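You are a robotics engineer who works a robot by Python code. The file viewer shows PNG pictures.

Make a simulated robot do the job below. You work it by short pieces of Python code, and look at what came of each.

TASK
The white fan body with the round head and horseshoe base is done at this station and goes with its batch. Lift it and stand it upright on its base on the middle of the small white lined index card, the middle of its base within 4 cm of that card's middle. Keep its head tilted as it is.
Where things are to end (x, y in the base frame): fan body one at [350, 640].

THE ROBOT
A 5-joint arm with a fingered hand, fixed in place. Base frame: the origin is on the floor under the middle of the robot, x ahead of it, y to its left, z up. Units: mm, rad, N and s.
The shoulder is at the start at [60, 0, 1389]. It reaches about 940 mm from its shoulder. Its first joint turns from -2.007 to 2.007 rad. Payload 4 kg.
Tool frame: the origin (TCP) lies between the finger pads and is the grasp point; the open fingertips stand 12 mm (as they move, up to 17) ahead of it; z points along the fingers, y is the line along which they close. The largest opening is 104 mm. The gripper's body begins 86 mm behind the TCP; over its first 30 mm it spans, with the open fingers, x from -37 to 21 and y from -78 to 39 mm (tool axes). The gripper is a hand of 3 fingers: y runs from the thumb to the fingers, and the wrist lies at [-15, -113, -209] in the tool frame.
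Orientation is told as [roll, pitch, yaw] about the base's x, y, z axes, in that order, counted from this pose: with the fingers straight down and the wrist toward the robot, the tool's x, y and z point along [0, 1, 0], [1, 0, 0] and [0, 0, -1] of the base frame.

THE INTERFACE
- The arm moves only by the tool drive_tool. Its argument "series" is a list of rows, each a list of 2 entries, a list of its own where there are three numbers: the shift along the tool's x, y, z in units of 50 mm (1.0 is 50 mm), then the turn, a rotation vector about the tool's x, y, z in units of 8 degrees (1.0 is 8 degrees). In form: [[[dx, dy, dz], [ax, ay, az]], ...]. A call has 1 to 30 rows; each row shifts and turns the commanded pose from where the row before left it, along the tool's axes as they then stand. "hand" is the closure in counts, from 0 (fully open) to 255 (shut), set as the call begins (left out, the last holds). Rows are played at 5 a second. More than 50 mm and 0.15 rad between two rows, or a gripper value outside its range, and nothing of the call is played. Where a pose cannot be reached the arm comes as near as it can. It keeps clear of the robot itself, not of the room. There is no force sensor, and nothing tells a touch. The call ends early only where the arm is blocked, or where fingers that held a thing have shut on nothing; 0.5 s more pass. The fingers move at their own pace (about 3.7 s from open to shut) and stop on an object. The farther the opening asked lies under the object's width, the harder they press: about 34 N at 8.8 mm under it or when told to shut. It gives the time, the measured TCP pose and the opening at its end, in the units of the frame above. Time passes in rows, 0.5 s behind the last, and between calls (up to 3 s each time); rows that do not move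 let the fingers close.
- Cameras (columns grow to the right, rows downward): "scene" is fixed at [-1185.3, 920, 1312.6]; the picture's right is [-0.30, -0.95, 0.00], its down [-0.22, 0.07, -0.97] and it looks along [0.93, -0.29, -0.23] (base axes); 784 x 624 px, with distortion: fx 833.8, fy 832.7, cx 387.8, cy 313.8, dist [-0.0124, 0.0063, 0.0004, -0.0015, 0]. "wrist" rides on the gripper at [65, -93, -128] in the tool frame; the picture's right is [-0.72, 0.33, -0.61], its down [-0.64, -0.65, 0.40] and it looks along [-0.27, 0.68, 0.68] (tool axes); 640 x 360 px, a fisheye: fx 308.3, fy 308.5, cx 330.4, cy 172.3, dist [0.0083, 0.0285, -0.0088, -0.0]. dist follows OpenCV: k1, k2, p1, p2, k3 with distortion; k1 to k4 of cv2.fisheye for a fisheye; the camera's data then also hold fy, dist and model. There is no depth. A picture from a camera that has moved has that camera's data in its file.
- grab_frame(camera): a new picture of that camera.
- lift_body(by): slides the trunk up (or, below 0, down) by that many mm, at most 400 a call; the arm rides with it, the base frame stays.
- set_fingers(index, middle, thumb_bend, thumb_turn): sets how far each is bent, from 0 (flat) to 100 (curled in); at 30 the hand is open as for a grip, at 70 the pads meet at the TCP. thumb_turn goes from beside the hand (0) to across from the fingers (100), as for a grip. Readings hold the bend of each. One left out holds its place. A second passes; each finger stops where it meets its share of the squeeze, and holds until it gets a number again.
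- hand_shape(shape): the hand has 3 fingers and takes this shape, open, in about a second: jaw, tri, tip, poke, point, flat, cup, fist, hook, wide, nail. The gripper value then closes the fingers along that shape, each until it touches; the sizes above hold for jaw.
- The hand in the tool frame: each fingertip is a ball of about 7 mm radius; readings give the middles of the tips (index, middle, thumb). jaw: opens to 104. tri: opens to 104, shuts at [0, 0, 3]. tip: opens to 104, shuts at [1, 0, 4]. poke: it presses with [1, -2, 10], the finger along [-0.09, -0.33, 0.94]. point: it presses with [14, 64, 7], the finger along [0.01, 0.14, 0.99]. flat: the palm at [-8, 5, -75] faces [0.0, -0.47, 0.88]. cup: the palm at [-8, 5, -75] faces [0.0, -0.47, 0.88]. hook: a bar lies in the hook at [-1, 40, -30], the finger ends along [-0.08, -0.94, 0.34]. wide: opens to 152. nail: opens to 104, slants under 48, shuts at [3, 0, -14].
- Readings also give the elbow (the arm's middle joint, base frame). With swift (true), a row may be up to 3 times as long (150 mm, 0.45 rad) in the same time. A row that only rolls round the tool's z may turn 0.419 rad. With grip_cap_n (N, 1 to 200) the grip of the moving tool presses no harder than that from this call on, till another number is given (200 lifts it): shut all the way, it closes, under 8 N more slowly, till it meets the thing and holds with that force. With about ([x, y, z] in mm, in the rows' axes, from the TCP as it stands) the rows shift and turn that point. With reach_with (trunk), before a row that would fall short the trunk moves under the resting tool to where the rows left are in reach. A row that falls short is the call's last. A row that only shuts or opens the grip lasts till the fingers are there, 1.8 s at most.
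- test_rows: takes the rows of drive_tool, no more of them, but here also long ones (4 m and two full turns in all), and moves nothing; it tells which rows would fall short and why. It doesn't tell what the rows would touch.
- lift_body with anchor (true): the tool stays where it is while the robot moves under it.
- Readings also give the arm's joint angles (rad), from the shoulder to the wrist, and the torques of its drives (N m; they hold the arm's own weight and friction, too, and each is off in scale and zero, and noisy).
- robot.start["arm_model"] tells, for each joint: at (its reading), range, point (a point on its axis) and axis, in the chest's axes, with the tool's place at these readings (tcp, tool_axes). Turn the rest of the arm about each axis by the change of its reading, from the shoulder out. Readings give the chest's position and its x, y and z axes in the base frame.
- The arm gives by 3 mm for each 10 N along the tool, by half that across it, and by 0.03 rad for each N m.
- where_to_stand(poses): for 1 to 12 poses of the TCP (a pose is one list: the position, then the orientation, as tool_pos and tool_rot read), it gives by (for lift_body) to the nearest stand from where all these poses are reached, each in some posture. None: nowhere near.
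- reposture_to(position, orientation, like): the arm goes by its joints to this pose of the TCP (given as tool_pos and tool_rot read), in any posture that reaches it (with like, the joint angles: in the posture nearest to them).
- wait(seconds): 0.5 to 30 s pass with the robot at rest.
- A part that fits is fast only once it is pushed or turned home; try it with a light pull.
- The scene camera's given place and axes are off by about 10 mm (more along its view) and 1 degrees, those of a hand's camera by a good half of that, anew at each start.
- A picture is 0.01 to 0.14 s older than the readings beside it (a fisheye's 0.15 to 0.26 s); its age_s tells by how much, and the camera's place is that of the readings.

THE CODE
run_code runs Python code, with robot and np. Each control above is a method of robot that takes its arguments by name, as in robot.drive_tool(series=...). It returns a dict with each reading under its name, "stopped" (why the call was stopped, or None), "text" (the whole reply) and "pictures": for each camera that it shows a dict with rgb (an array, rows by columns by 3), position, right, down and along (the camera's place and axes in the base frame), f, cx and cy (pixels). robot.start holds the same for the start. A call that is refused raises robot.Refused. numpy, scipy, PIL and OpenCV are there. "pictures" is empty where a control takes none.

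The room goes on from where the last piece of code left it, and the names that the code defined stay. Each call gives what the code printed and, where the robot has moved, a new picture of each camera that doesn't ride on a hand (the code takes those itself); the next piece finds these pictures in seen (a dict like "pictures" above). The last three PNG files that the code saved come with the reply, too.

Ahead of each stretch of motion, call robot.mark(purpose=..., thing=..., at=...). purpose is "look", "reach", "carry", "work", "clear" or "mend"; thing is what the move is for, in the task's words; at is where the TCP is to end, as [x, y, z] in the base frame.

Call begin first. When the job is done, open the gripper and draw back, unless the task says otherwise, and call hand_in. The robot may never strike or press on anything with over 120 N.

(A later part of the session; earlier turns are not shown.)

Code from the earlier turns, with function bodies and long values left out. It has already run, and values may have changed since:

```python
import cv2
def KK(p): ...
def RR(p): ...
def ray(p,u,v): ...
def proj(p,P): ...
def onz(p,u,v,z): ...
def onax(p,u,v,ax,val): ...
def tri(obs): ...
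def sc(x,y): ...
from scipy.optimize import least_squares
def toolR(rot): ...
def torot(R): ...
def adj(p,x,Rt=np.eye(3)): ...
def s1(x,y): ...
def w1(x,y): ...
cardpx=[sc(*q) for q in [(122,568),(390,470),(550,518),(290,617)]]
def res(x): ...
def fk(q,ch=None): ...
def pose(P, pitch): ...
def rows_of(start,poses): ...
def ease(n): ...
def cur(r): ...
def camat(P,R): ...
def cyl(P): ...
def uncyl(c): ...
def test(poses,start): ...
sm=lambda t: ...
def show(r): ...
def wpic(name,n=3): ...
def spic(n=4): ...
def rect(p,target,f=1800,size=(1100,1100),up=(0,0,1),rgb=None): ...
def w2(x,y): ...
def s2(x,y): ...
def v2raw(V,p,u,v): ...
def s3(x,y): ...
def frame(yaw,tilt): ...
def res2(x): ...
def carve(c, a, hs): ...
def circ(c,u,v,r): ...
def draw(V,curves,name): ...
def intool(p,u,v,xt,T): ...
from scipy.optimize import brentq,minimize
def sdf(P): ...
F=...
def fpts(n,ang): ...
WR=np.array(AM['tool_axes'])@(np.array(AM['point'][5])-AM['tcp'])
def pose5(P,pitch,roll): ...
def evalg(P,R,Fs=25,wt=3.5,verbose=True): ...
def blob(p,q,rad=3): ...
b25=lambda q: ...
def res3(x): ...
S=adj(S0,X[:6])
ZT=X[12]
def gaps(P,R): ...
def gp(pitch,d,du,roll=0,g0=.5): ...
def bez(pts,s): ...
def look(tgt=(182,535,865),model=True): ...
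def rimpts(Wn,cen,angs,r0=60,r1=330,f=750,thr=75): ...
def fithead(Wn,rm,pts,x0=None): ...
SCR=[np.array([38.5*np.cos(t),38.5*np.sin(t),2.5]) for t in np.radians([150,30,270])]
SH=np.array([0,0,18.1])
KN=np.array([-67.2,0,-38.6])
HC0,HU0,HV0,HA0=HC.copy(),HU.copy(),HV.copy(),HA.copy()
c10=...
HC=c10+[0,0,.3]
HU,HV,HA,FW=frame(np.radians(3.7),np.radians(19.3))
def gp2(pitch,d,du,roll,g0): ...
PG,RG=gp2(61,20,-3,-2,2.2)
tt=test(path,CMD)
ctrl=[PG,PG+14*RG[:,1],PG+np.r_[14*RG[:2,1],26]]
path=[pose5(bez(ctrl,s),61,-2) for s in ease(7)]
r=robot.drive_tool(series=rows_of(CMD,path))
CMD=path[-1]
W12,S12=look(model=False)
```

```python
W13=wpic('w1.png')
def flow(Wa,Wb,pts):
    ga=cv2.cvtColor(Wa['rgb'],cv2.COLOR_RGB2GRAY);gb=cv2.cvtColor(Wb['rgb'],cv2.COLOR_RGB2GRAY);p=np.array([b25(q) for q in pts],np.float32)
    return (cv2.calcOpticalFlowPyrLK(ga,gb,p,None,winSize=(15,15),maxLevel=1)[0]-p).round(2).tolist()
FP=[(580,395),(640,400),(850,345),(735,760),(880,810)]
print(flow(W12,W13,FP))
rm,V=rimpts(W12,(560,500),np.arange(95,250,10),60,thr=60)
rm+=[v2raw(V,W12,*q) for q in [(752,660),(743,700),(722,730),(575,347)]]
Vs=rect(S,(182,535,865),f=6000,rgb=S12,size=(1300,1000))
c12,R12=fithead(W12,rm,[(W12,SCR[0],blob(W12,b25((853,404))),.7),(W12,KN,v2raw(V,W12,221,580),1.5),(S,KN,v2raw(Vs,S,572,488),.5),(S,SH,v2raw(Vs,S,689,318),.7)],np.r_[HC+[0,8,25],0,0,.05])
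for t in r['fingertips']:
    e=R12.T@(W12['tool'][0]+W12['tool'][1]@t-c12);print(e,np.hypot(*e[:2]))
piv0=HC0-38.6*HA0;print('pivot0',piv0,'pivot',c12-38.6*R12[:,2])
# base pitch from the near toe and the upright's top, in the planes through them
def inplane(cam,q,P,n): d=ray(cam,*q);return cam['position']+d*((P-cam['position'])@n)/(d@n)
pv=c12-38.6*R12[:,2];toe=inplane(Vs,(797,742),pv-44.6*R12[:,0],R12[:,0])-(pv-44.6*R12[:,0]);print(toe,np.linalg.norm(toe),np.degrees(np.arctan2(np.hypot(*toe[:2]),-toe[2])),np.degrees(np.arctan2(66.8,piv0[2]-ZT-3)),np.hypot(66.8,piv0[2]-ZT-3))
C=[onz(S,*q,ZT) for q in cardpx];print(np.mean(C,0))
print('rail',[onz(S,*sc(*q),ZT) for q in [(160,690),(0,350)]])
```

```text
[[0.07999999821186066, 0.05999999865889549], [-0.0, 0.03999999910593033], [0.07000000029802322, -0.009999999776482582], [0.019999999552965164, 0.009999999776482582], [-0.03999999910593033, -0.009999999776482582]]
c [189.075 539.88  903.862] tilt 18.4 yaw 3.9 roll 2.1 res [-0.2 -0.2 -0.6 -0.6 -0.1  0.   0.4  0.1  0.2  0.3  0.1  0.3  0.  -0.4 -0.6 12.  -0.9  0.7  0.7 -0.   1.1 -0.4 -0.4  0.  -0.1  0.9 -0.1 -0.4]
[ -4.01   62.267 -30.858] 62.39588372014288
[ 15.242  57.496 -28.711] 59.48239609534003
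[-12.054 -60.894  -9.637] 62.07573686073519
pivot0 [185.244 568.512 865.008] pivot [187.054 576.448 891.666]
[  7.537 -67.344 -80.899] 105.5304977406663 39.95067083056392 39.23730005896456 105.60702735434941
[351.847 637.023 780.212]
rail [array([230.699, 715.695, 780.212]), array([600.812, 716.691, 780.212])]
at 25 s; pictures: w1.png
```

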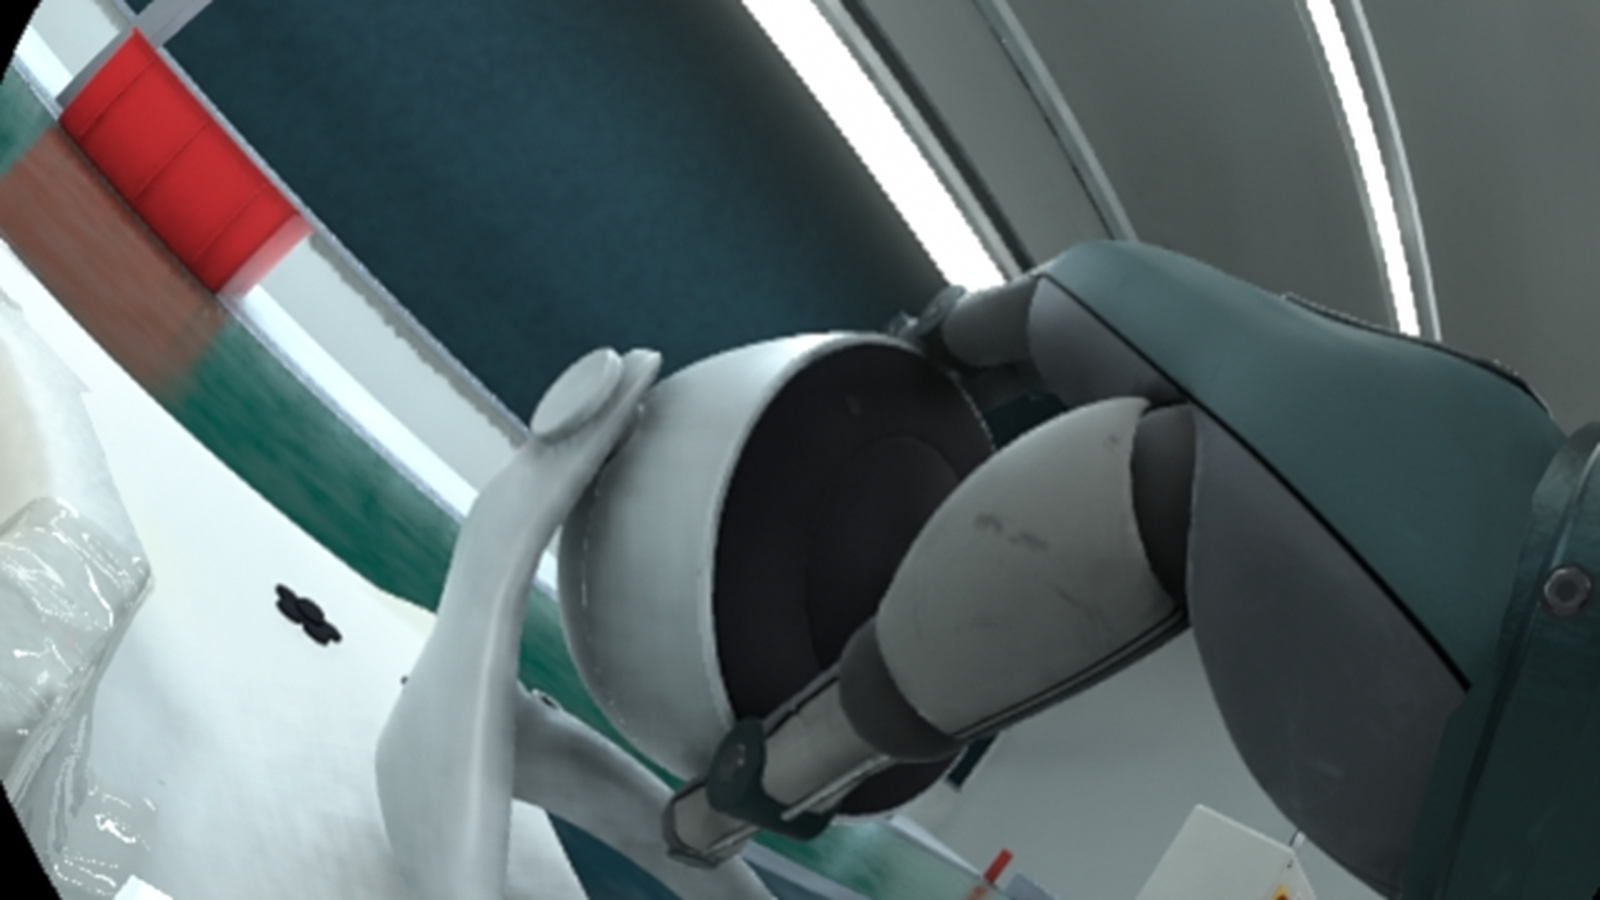

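```python
T=CMD;pvT=W12['tool'][1].T@(pv-W12['tool'][0]);RhT=W12['tool'][1].T@R12
def solve(zp,tilt,xy=(351,639),pvT=pvT,RhT=RhT):
    def f(x):
        P,R=pose5(x[:3],x[3],x[4]);Rh=R@RhT;p=P+R@pvT;fw=Rh[:2,2]/np.linalg.norm(Rh[:2,2])
        return np.r_[p[:2]+8*fw-xy,p[2]-zp,np.degrees(np.arcsin(Rh[2,2]))-tilt,np.degrees(Rh[2,0])]
    return least_squares(f,[345,630,866,61,-2]).x
xd=solve(864.5+9,21.8);print(xd)
ctrl=[CMD[0],CMD[0]+[25,10,22],xd[:3]+[0,0,35],xd[:3]]
path=[pose5(bez(ctrl,s),61+(xd[3]-61)*s,-2+(xd[4]+2)*s) for s in ease(20)]
P,R=path[-1];print('wrist',P+R@WR,'cam',P+R@[65,-93,-128])
tt=test(path+[pose5(xd[:3]-[0,0,13],*xd[3:])],CMD);print(tt)
if tt.startswith('every'):
    robot.mark(purpose='carry',thing='white fan body',at=(xd[:3]-[0,0,9]).round().tolist())
    r=robot.drive_tool(series=rows_of(CMD,path));show(r);CMD=path[-1]
    W14,S14=look((350,620,860),model=False);print(flow(W12,W14,FP))
```

```text
[342.87  626.826 876.132  57.22   -1.287]
wrist [253.638 406.348 894.384] cam [216.235 512.308 865.786]
every row is in reach
{'stopped': None, 'time_s': 28.8, 'tool_pos': [341.2, 625.6, 876.7], 'tool_rot': [-0.044, -0.997, 1.163], 'width': 109.1, 'bend': [24.0, 26.0, 33.0, 99.0], 'fingertips': [[7.7, 68.5, -1.2], [-11.7, 66.3, 2.9], [-2.1, -56.3, 2.1]], 'joint angles': [-1.127, 1.676, 0.0, 1.243, 0.0, -1.422, -0.023], 'joint torques': [0.21, -23.63, -0.63, -3.89, 0.05, -2.16, 0.11], 'chest position': [0.5, 0.5, 1303.6]}
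tool [341.094 625.592 874.777] [-0.042 -1.     1.162]
[[-162.91000366210938, 72.56999969482422], [0.07999999821186066, 0.029999999329447746], [0.5099999904632568, 0.11999999731779099], [0.0, 0.27000001072883606], [10.350000381469727, -3.9700000286102295]]
at 29 s; pictures: scene, w1.png, b.png, a.png
```

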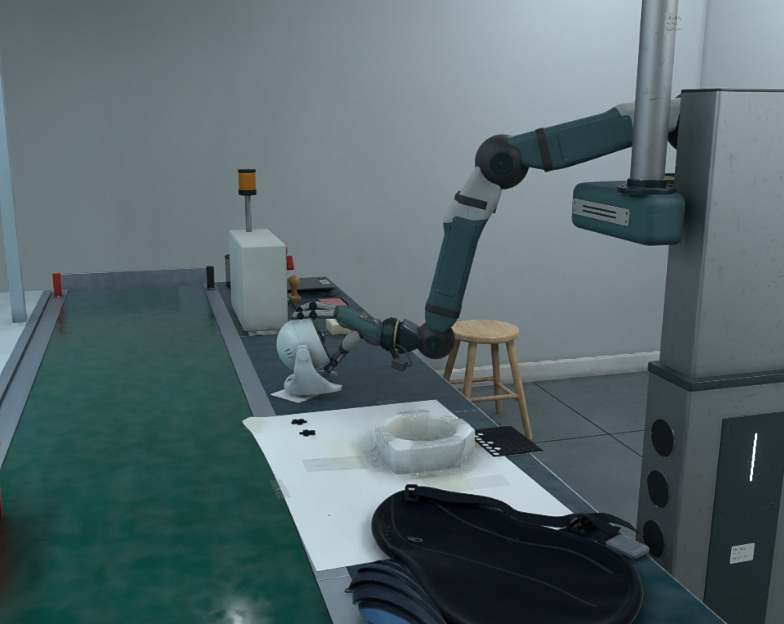

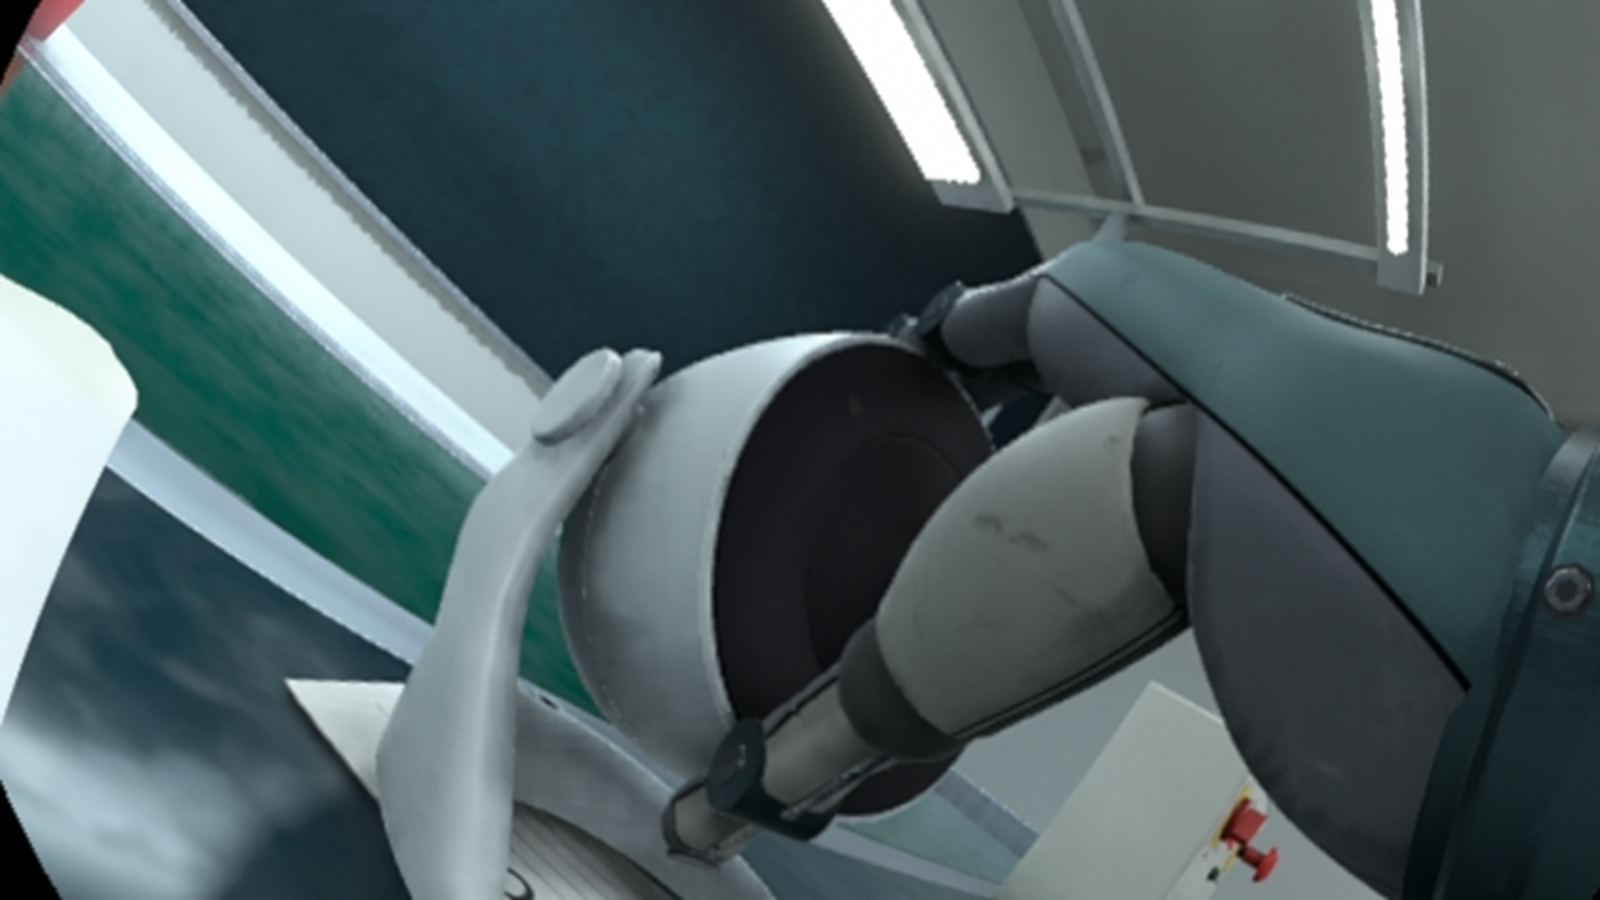

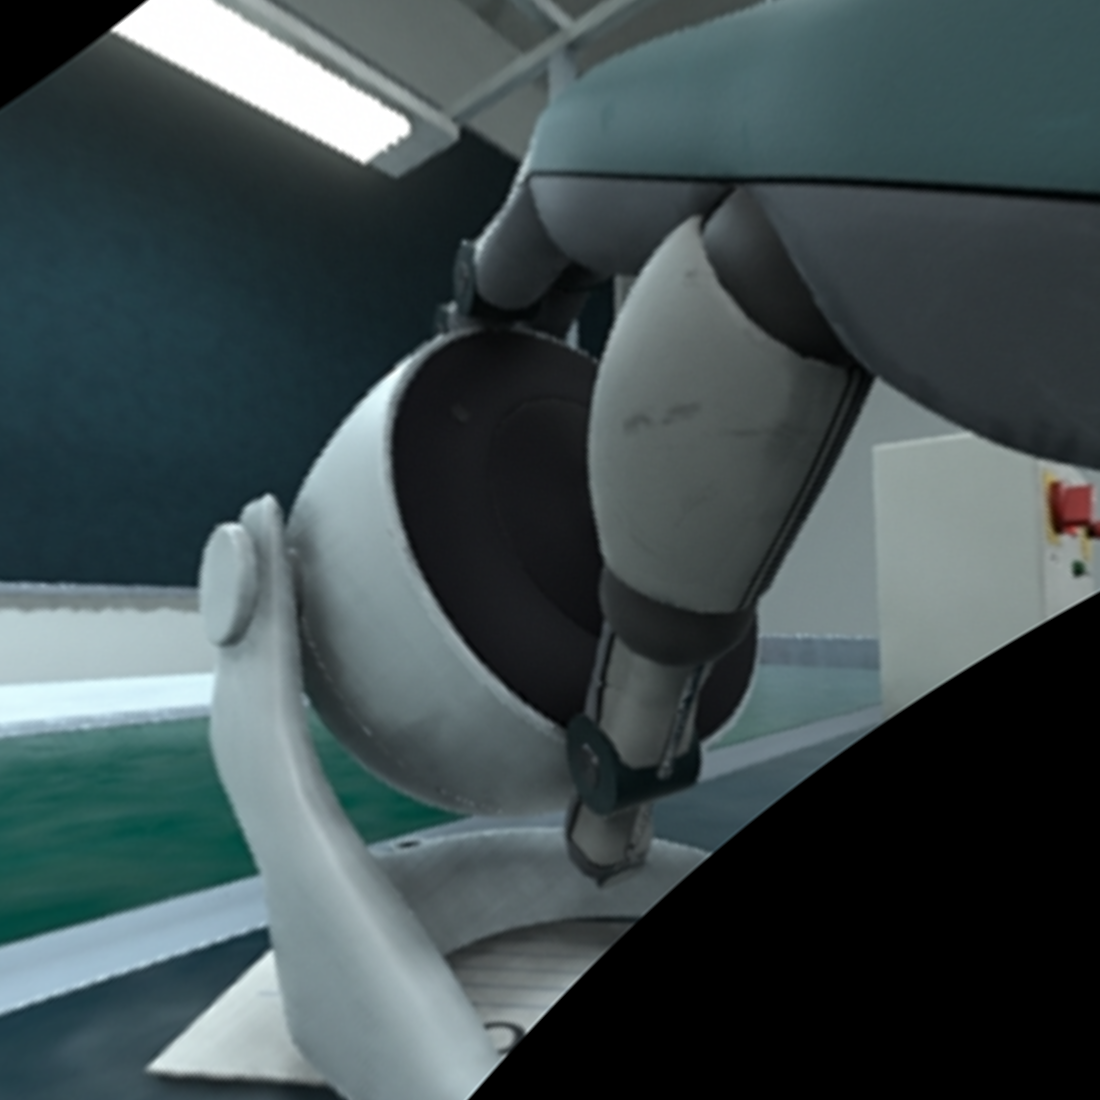

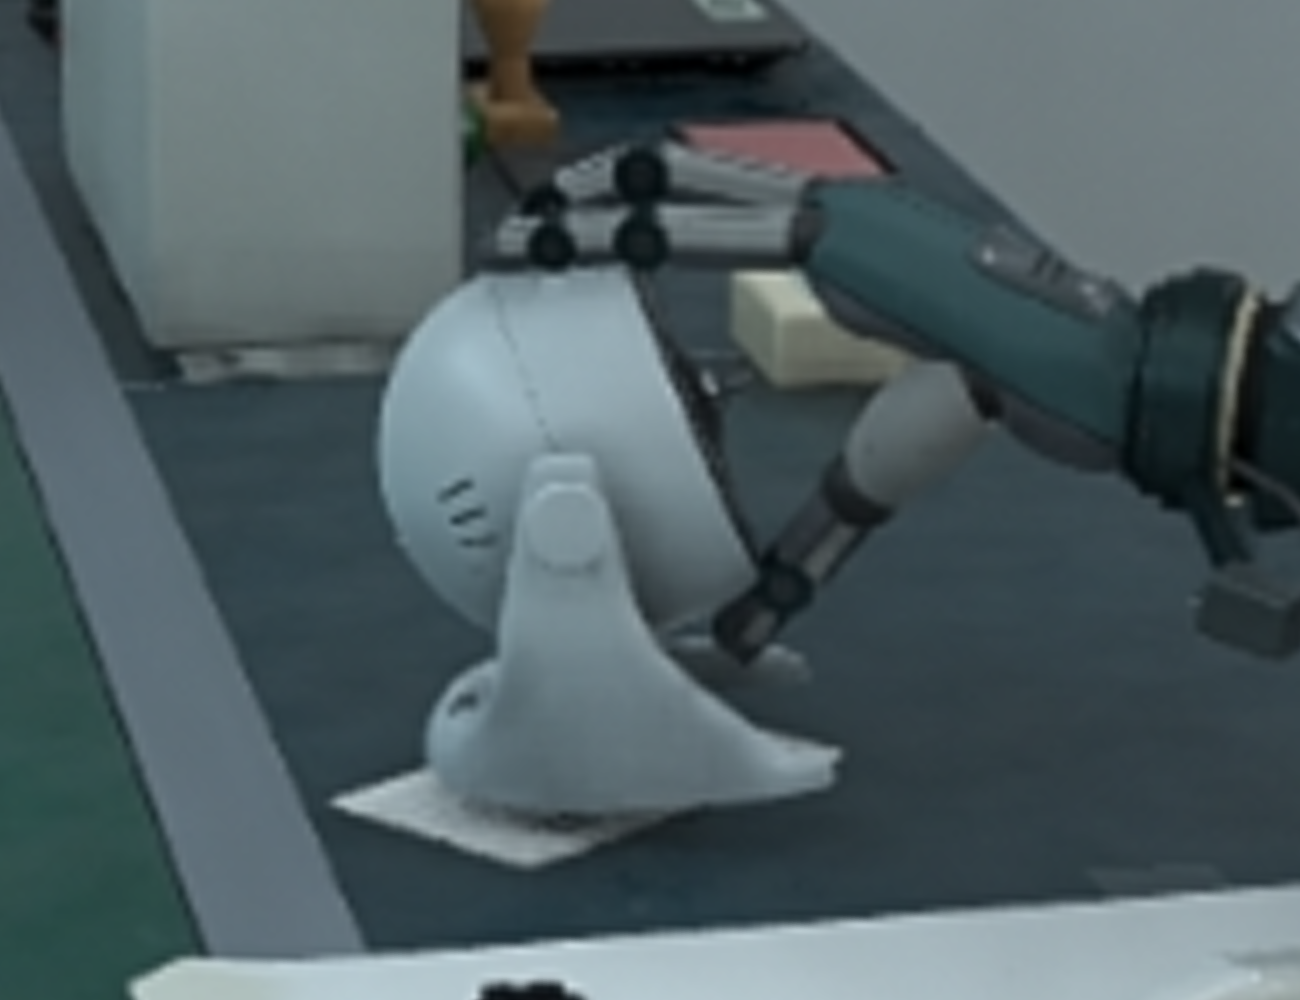

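```python
PE=CMD[0]+[1,2,-12]
ctrl=[CMD[0],CMD[0]+[1,2,-2],PE]
path=[pose5(bez(ctrl,s),*xd[3:]) for s in ease(6)]
robot.mark(purpose='carry',thing='white fan body',at=PE.round().tolist())
r=robot.drive_tool(series=rows_of(CMD,path));show(r);CMD=path[-1]
W15,S15=look((350,620,860),model=False);print(flow(W14,W15,FP+[(548,703),(380,760)]))
```

```text
{'stopped': None, 'time_s': 30.5, 'tool_pos': [342.7, 627.8, 868.6], 'tool_rot': [-0.04, -1.012, 1.161], 'width': 109.2, 'bend': [23.0, 25.0, 33.0, 99.0], 'fingertips': [[6.6, 69.3, -1.2], [-11.7, 67.9, 3.4], [-1.6, -54.2, 3.4]], 'joint angles': [-1.127, 1.717, 0.0, 1.183, 0.0, -1.417, -0.021], 'joint torques': [-0.72, -17.73, -0.47, -1.26, 0.08, 0.62, -0.05], 'chest position': [-0.3, -1.5, 1304.2]}
tool [342.841 626.414 868.025] [-0.041 -1.014  1.16 ]
[[1.8700000047683716, -2.2899999618530273], [2.450000047683716, -2.2899999618530273], [2.759999990463257, -1.5], [0.8700000047683716, -1.4800000190734863], [1.2699999809265137, -2.1500000953674316], [1.100000023841858, -3.5999999046325684], [4.230000019073486, -12.899999618530273]]
at 31 s; pictures: scene, w1.png, b.png, a.png
```

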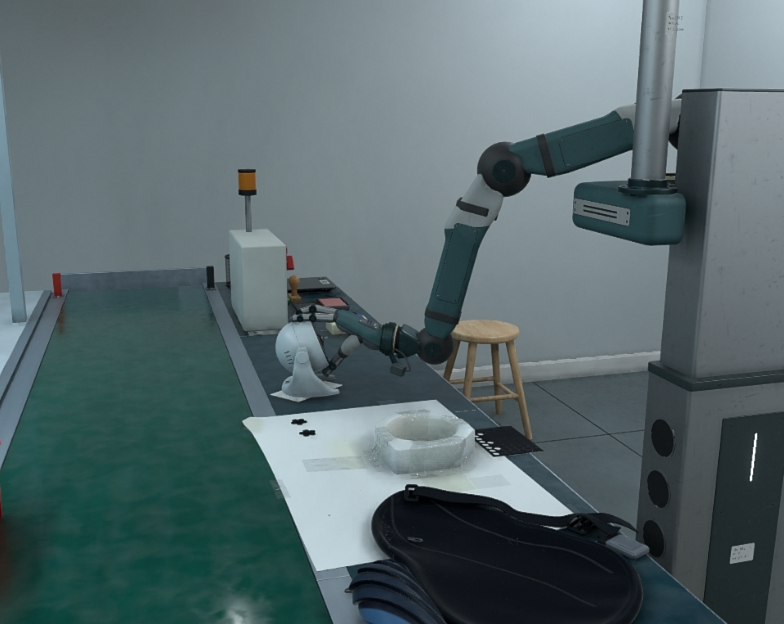

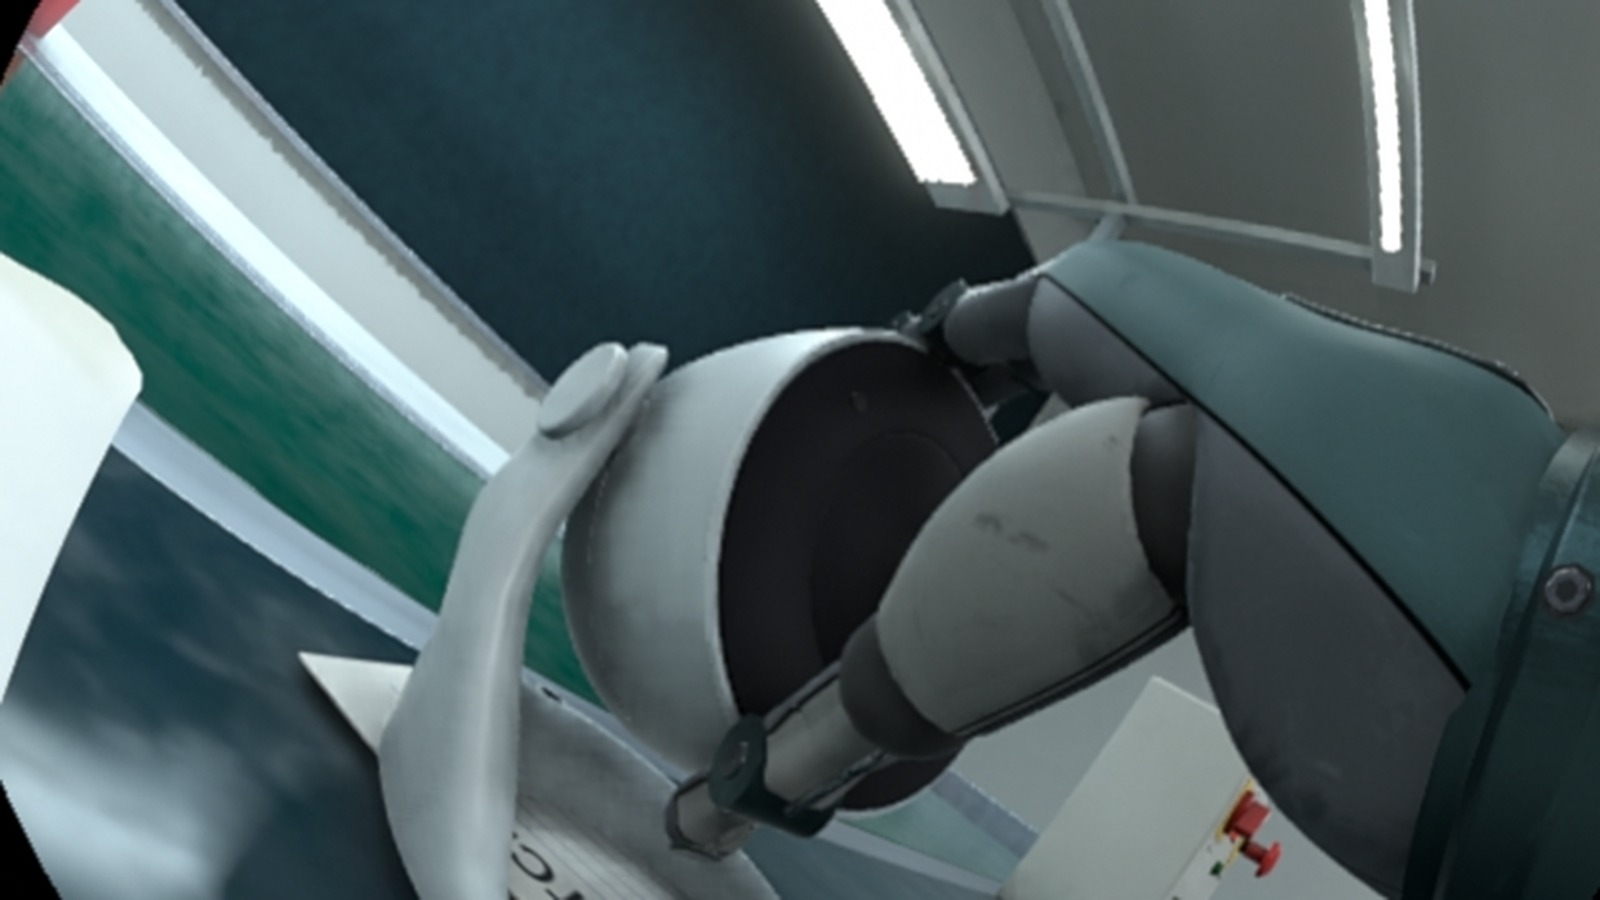

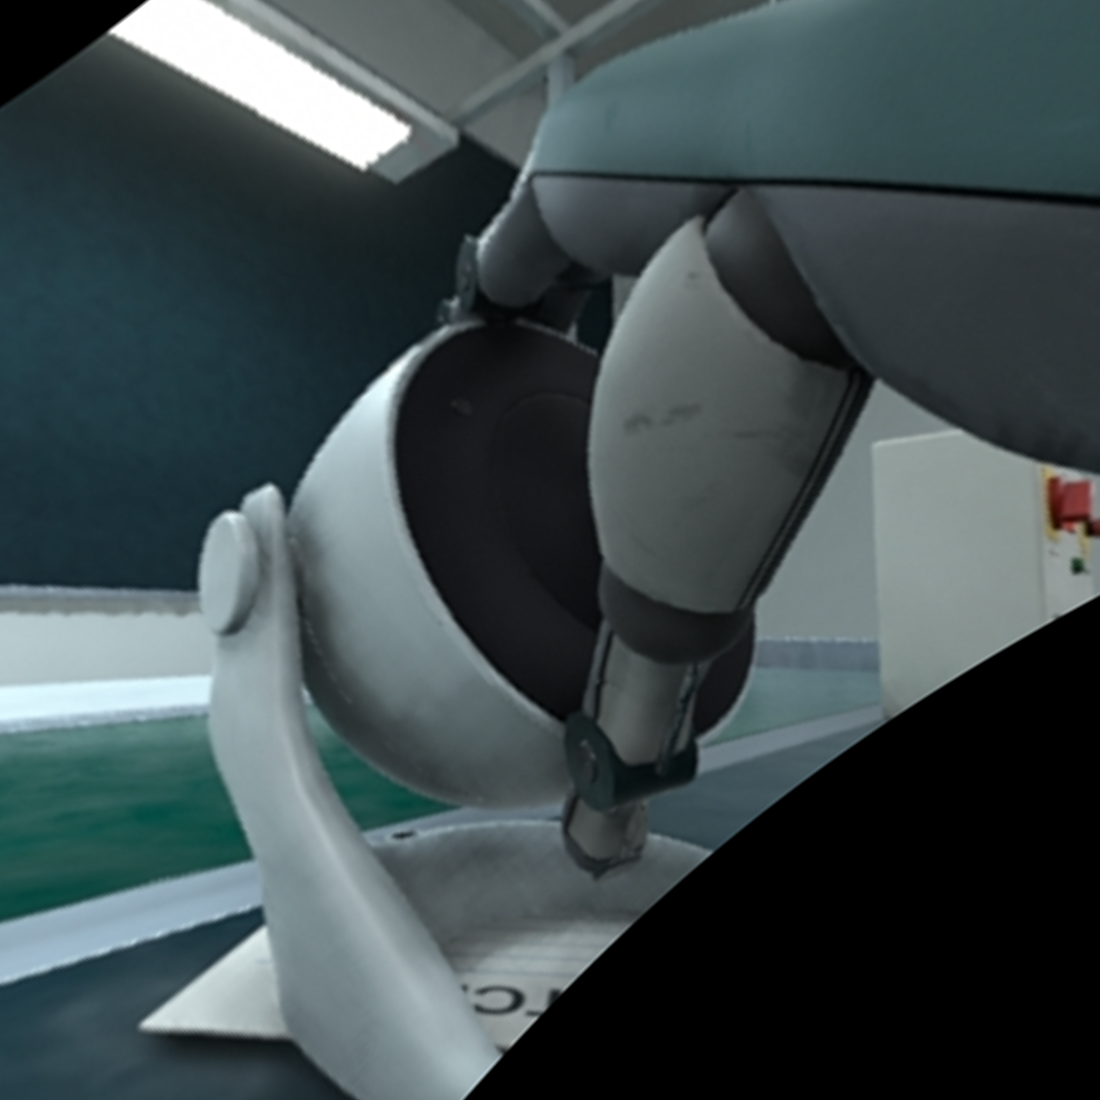

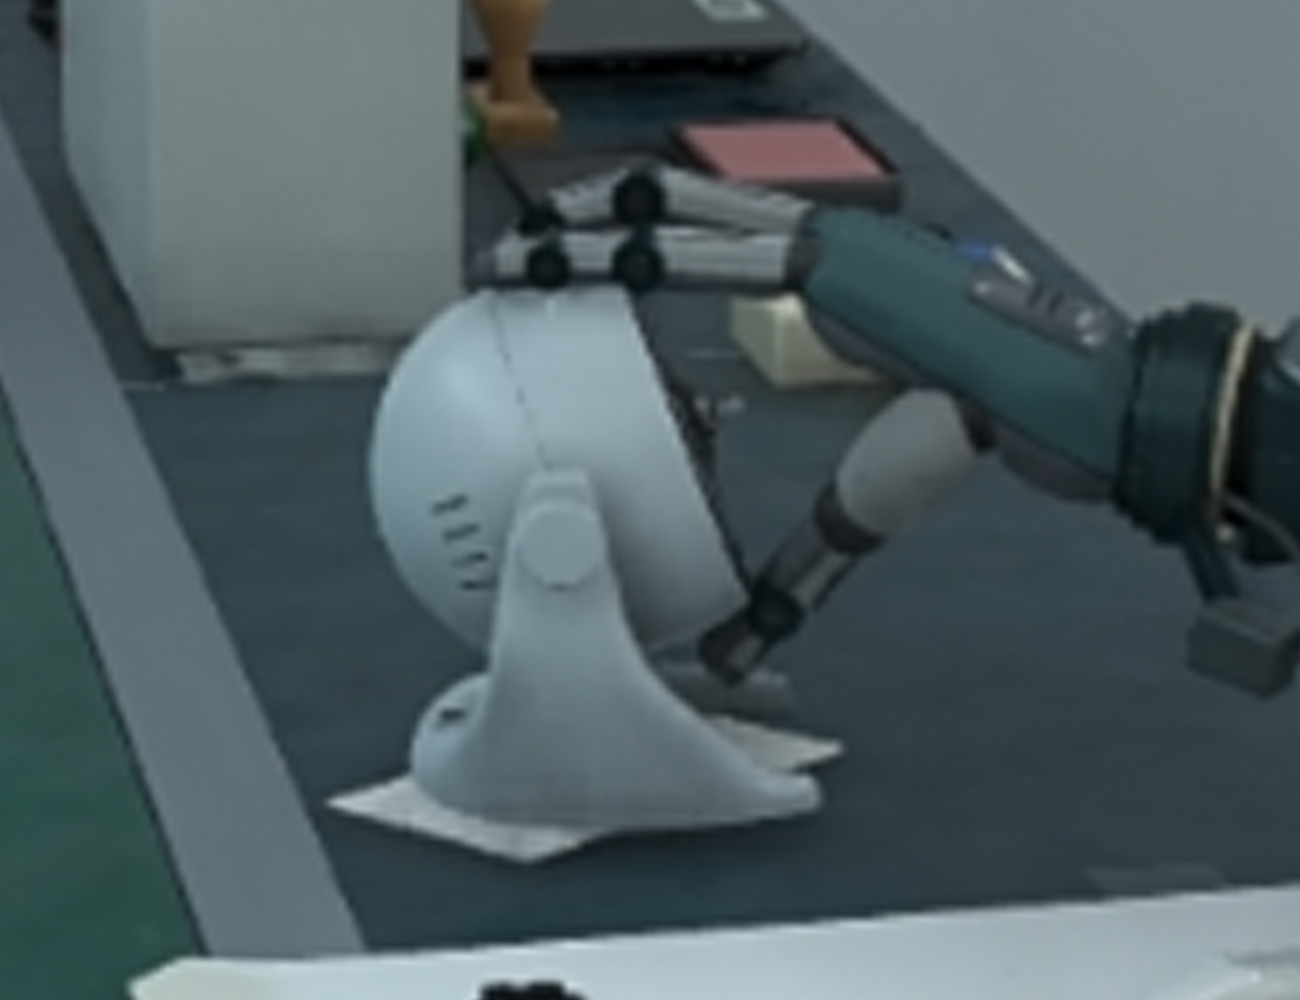

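```python
rm,V=rimpts(W15,(560,500),np.arange(95,240,10),60,thr=60)
rm+=[v2raw(V,W15,*q) for q in [(751,660),(742,695),(720,725),(575,340)]]
Vs=rect(S,(350,620,860),f=6000,rgb=S15,size=(1300,1000))
c15,R15=fithead(W15,rm,[(W15,SCR[0],blob(W15,b25((859,401))),.7),(W15,KN,v2raw(V,W15,222,573),1.5),(S,KN,v2raw(Vs,S,557,547),.5),(S,SH,v2raw(Vs,S,743,401),.7)],np.r_[348,612,880,0,0,-.2])
pv=c15-38.6*R15[:,2];print('pivot',pv)
for sg,q in((-1,(819,797)),(1,(790,692))):
    print(inplane(Vs,q,pv+sg*44.6*R15[:,0],R15[:,0]))
print([onz(Vs,*q,ZT) for q in[(326,803),(525,863),(845,748)]],C)
```

```text
c [348.083 611.344 881.078] tilt 20.5 yaw -8.3 roll 0.3 res [ 0.3  0.1 -0.  -0.3 -0.3 -0.3 -0.1 -0.2 -0.3  0.   0.1  0.1 -0.1 -0.4 -0.3 -0.8  0.8  1.2  0.5  1.2  0.6  0.3  0.6  0.4  0.   0.4  0.2]
pivot [353.392 647.101 867.542]
[299.406 583.71  789.19 ]
[387.852 572.083 789.943]
[array([346.097, 710.844, 780.212]), array([287.656, 666.126, 780.212]), array([364.518, 561.411, 780.212])] [array([344.853, 709.983, 780.212]), array([421.617, 606.4  , 780.212]), array([356.756, 565.425, 780.212]), array([284.161, 666.285, 780.212])]
at 31 s; pictures: none, as the robot has not moved
```

```python
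fw=np.r_[R15[:2,2],0];fw/=np.linalg.norm(fw)
pvT=W15['tool'][1].T@(pv-W15['tool'][0]);pvc=CMD[0]+CMD[1]@pvT
def aboutpiv(target,pitch,roll):
    P=CMD[0].copy()
    for _ in range(6):
        P,R=pose5(P,pitch,roll);P=P+target-(P+R@pvT)
    return pose5(P,pitch,roll)
path=[aboutpiv(pvc+s*(5*fw+[0,0,-2]),xd[3]-1.5*s,xd[4]) for s in ease(5)]
robot.mark(purpose='carry',thing='white fan body',at=path[-1][0].round().tolist())
r=robot.drive_tool(series=rows_of(CMD,path));show(r);CMD=path[-1]
W16,S16=look((350,620,860),model=False);print(flow(W15,W16,FP+[(548,695),(859,401)]))
```

```text
{'stopped': None, 'time_s': 32.0, 'tool_pos': [341.8, 625.2, 867.0], 'tool_rot': [-0.05, -0.991, 1.167], 'width': 107.5, 'bend': [22.0, 25.0, 32.0, 99.0], 'fingertips': [[7.5, 69.8, -3.4], [-11.9, 67.6, 3.3], [-2.3, -52.0, 2.8]], 'joint angles': [-1.126, 1.7, 0.0, 1.213, 0.0, -1.41, -0.028], 'joint torques': [-0.79, -15.68, -0.65, -0.34, 0.07, 0.8, 0.14], 'chest position': [-0.2, -1.2, 1304.1]}
tool [342.749 624.361 866.148] [-0.053 -0.991  1.169]
[[0.07000000029802322, -0.03999999910593033], [0.23999999463558197, -0.5299999713897705], [1.409999966621399, -0.8399999737739563], [0.8899999856948853, -1.4199999570846558], [-2.1500000953674316, -1.1299999952316284], [1.1699999570846558, -6.119999885559082], [0.03999999910593033, -0.9599999785423279]]
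at 32 s; pictures: scene, w1.png, b.png, a.png
```

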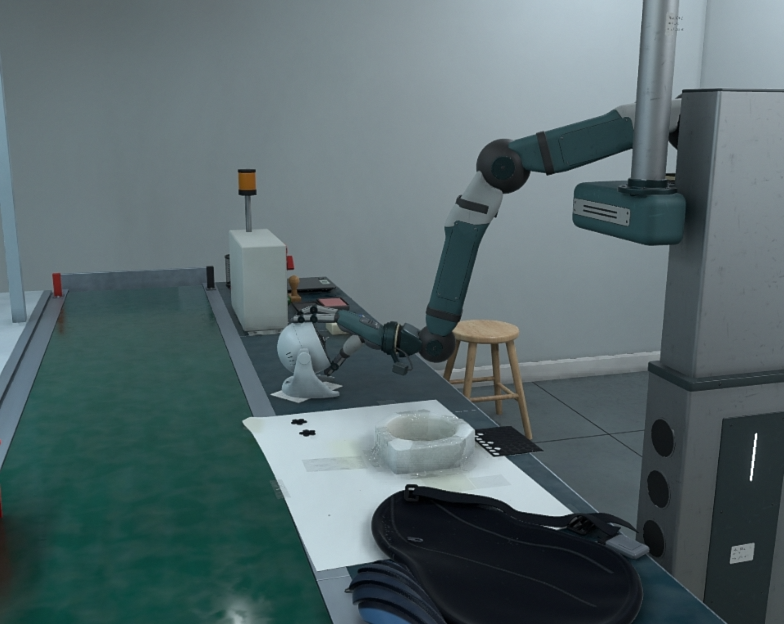

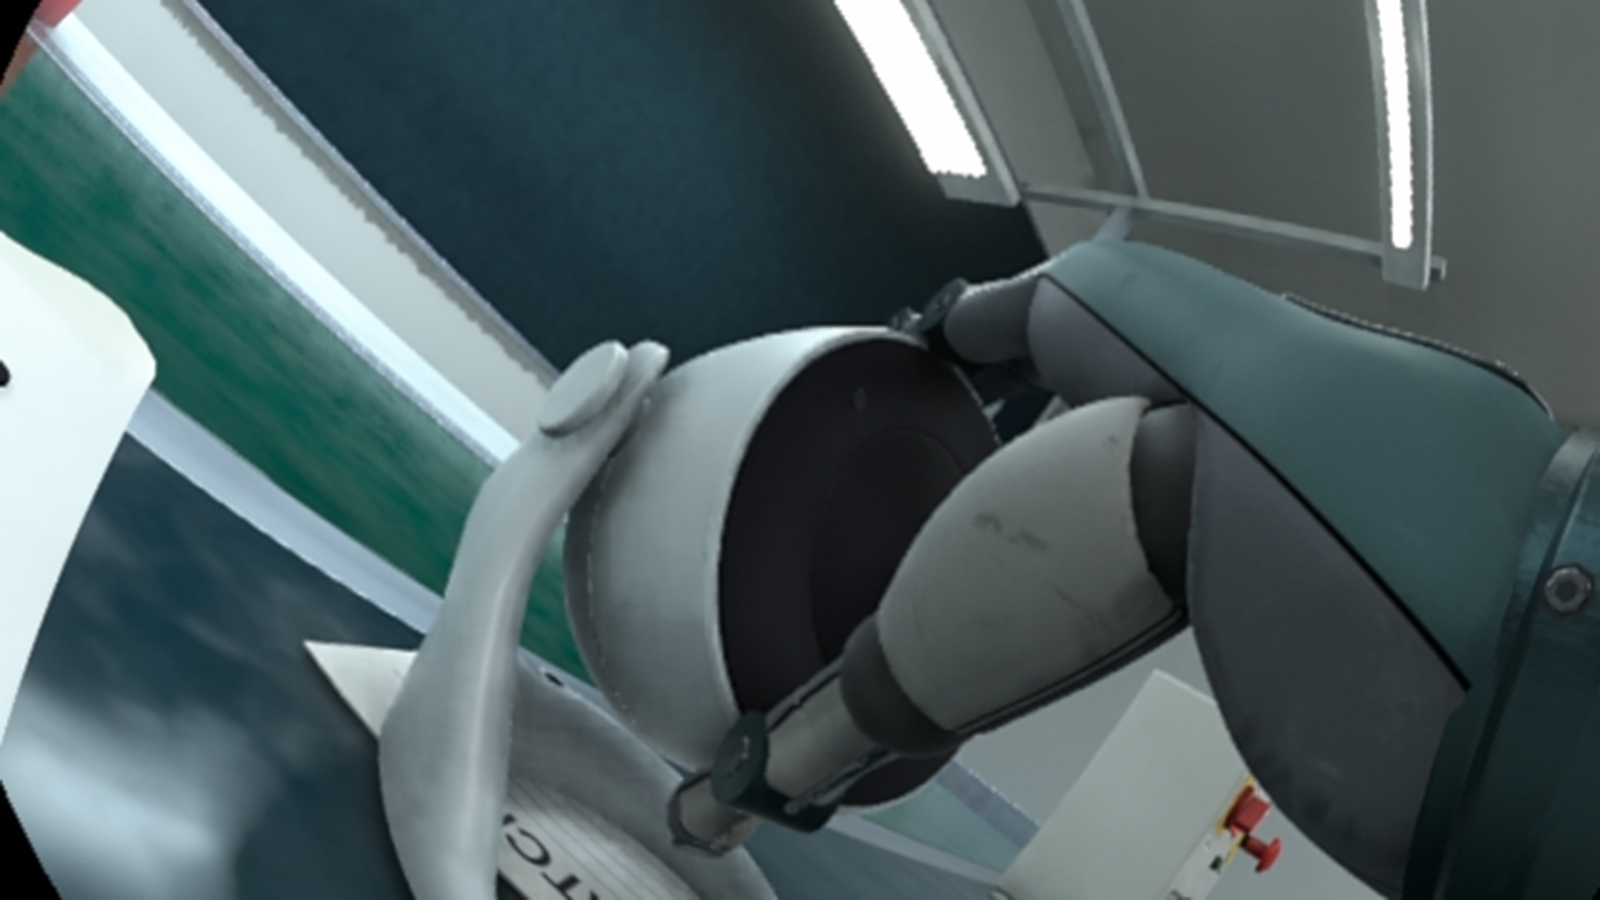

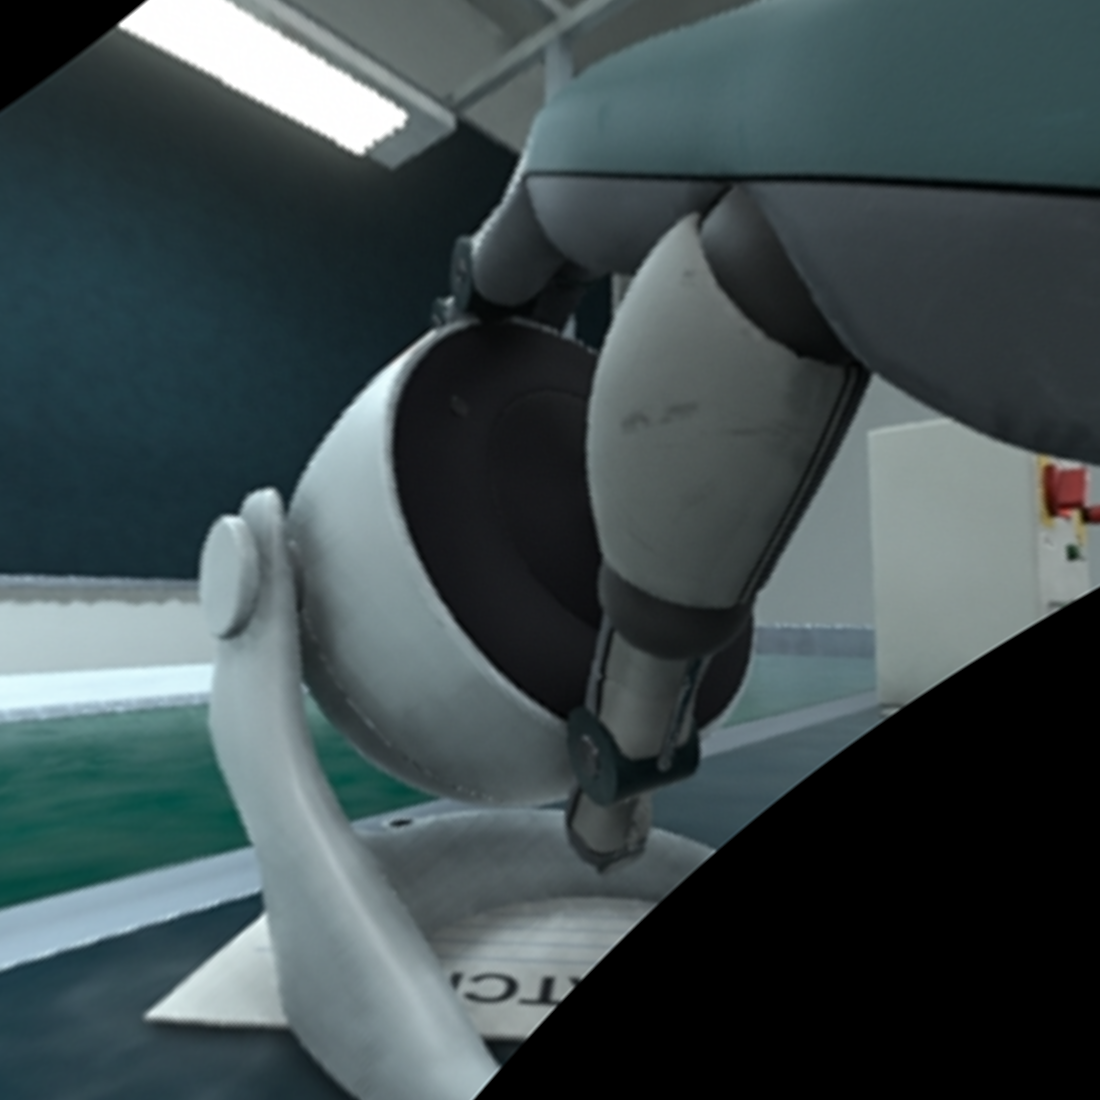

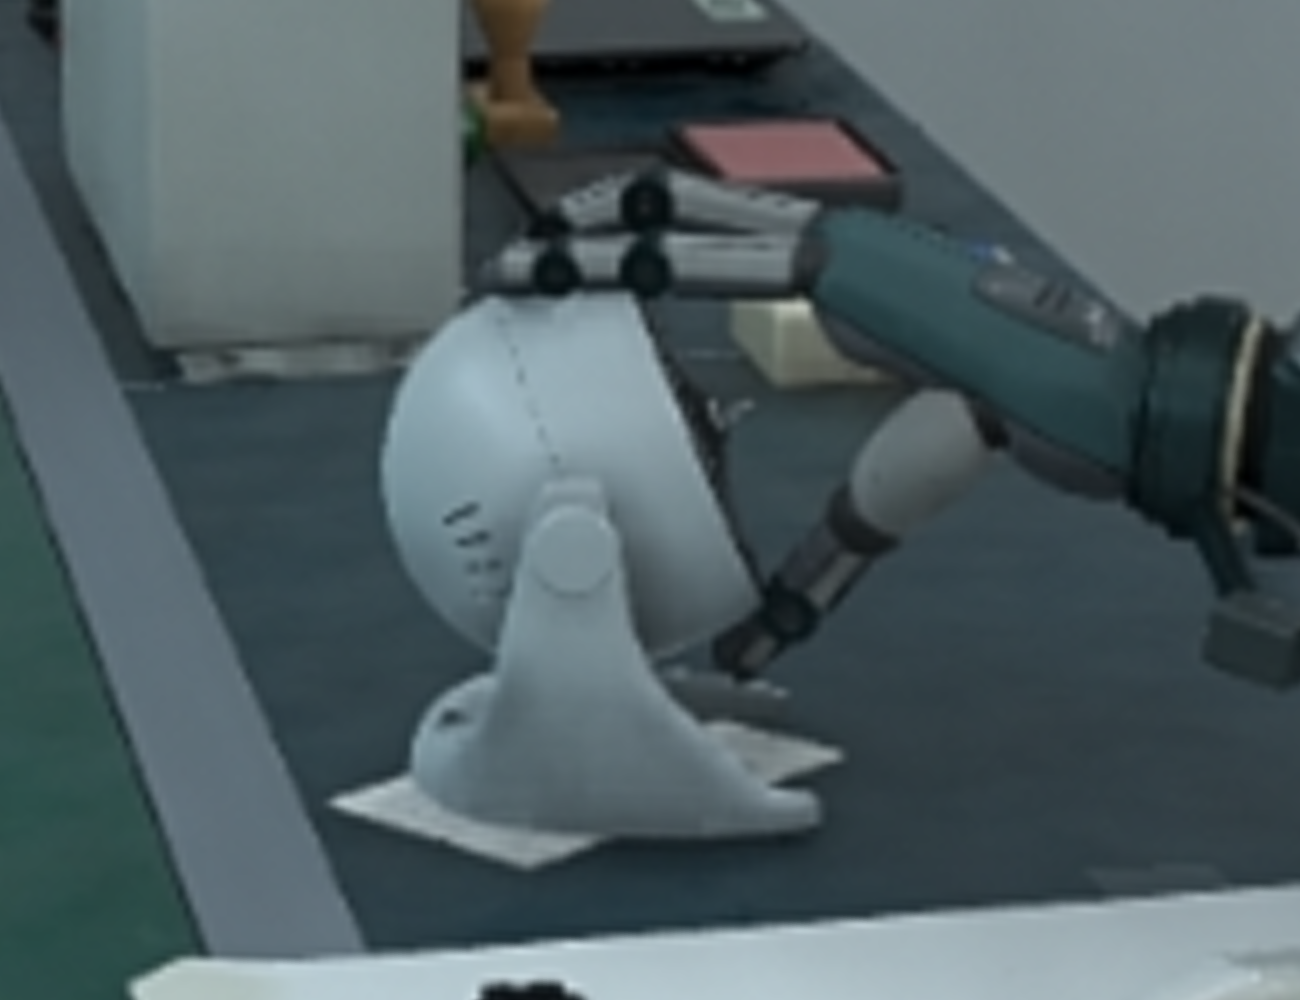

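```python
Rc=CMD[1];PB=CMD[0]-130*Rc[:,2]+[0,0,15]
robot.mark(purpose='clear',thing='white fan body',at=PB.round().tolist())
HC=np.array([347.7,608.5,880]);HU,HV,HA,FW=frame(np.radians(-8.3),np.radians(21.8))
ctrl=[CMD[0],CMD[0]-65*Rc[:,2]-[0,0,6],PB]
path=[pose5(bez(ctrl,s),xd[3]-1.5-5*s,xd[4]*(1-s)) for s in ease(11)]
print([list(gaps(*p).values()) for p in [CMD]+path[:5]])
r=robot.set_fingers(index=9,middle=14,thumb_bend=26);show(r)
tt=test(path,CMD);print(tt)
if tt.startswith('every') and r['width']>125 and abs(r['joint torques'][5]+1.2)<.35:
    r=robot.drive_tool(series=rows_of(CMD,path));show(r);CMD=path[-1]
W17,S17=look((350,620,860),model=True)
```

```text
[[7.54, 1.66, 5.14], [8.97, 3.3, 5.23], [12.88, 7.91, 6.1], [18.66, 15.08, 8.57], [28.32, 23.55, 13.74], [42.64, 34.62, 24.41]]
{'stopped': None, 'time_s': 32.9, 'tool_pos': [342.7, 623.3, 862.6], 'tool_rot': [-0.046, -0.976, 1.16], 'width': 134.3, 'bend': [9.0, 14.0, 34.0, 98.0], 'fingertips': [[11.7, 86.8, -15.0], [-12.0, 86.1, -4.0], [3.8, -60.7, 0.8]], 'joint angles': [-1.126, 1.7, 0.0, 1.215, 0.0, -1.396, -0.024], 'joint torques': [-0.62, -21.55, -0.75, -3.2, 0.1, -1.15, 0.07], 'chest position': [-0.4, -0.0, 1303.8]}
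every row is in reach
{'stopped': None, 'time_s': 35.5, 'tool_pos': [293.9, 528.7, 949.8], 'tool_rot': [-0.005, -0.888, 1.131], 'width': 135.3, 'bend': [9.0, 14.0, 25.0, 96.0], 'fingertips': [[9.8, 85.6, -13.6], [-10.7, 85.1, -3.8], [4.5, -63.1, 0.2]], 'joint angles': [-1.127, 1.326, 0.0, 1.906, 0.0, -1.625, -0.003], 'joint torques': [-0.71, -18.58, -0.67, -0.65, 0.1, -1.29, 0.07], 'chest position': [-0.4, -0.1, 1303.8]}
tool [295.674 526.732 950.145] [-0.006 -0.888  1.134]
at 36 s; pictures: scene, w1.png, b.png, a.png
```

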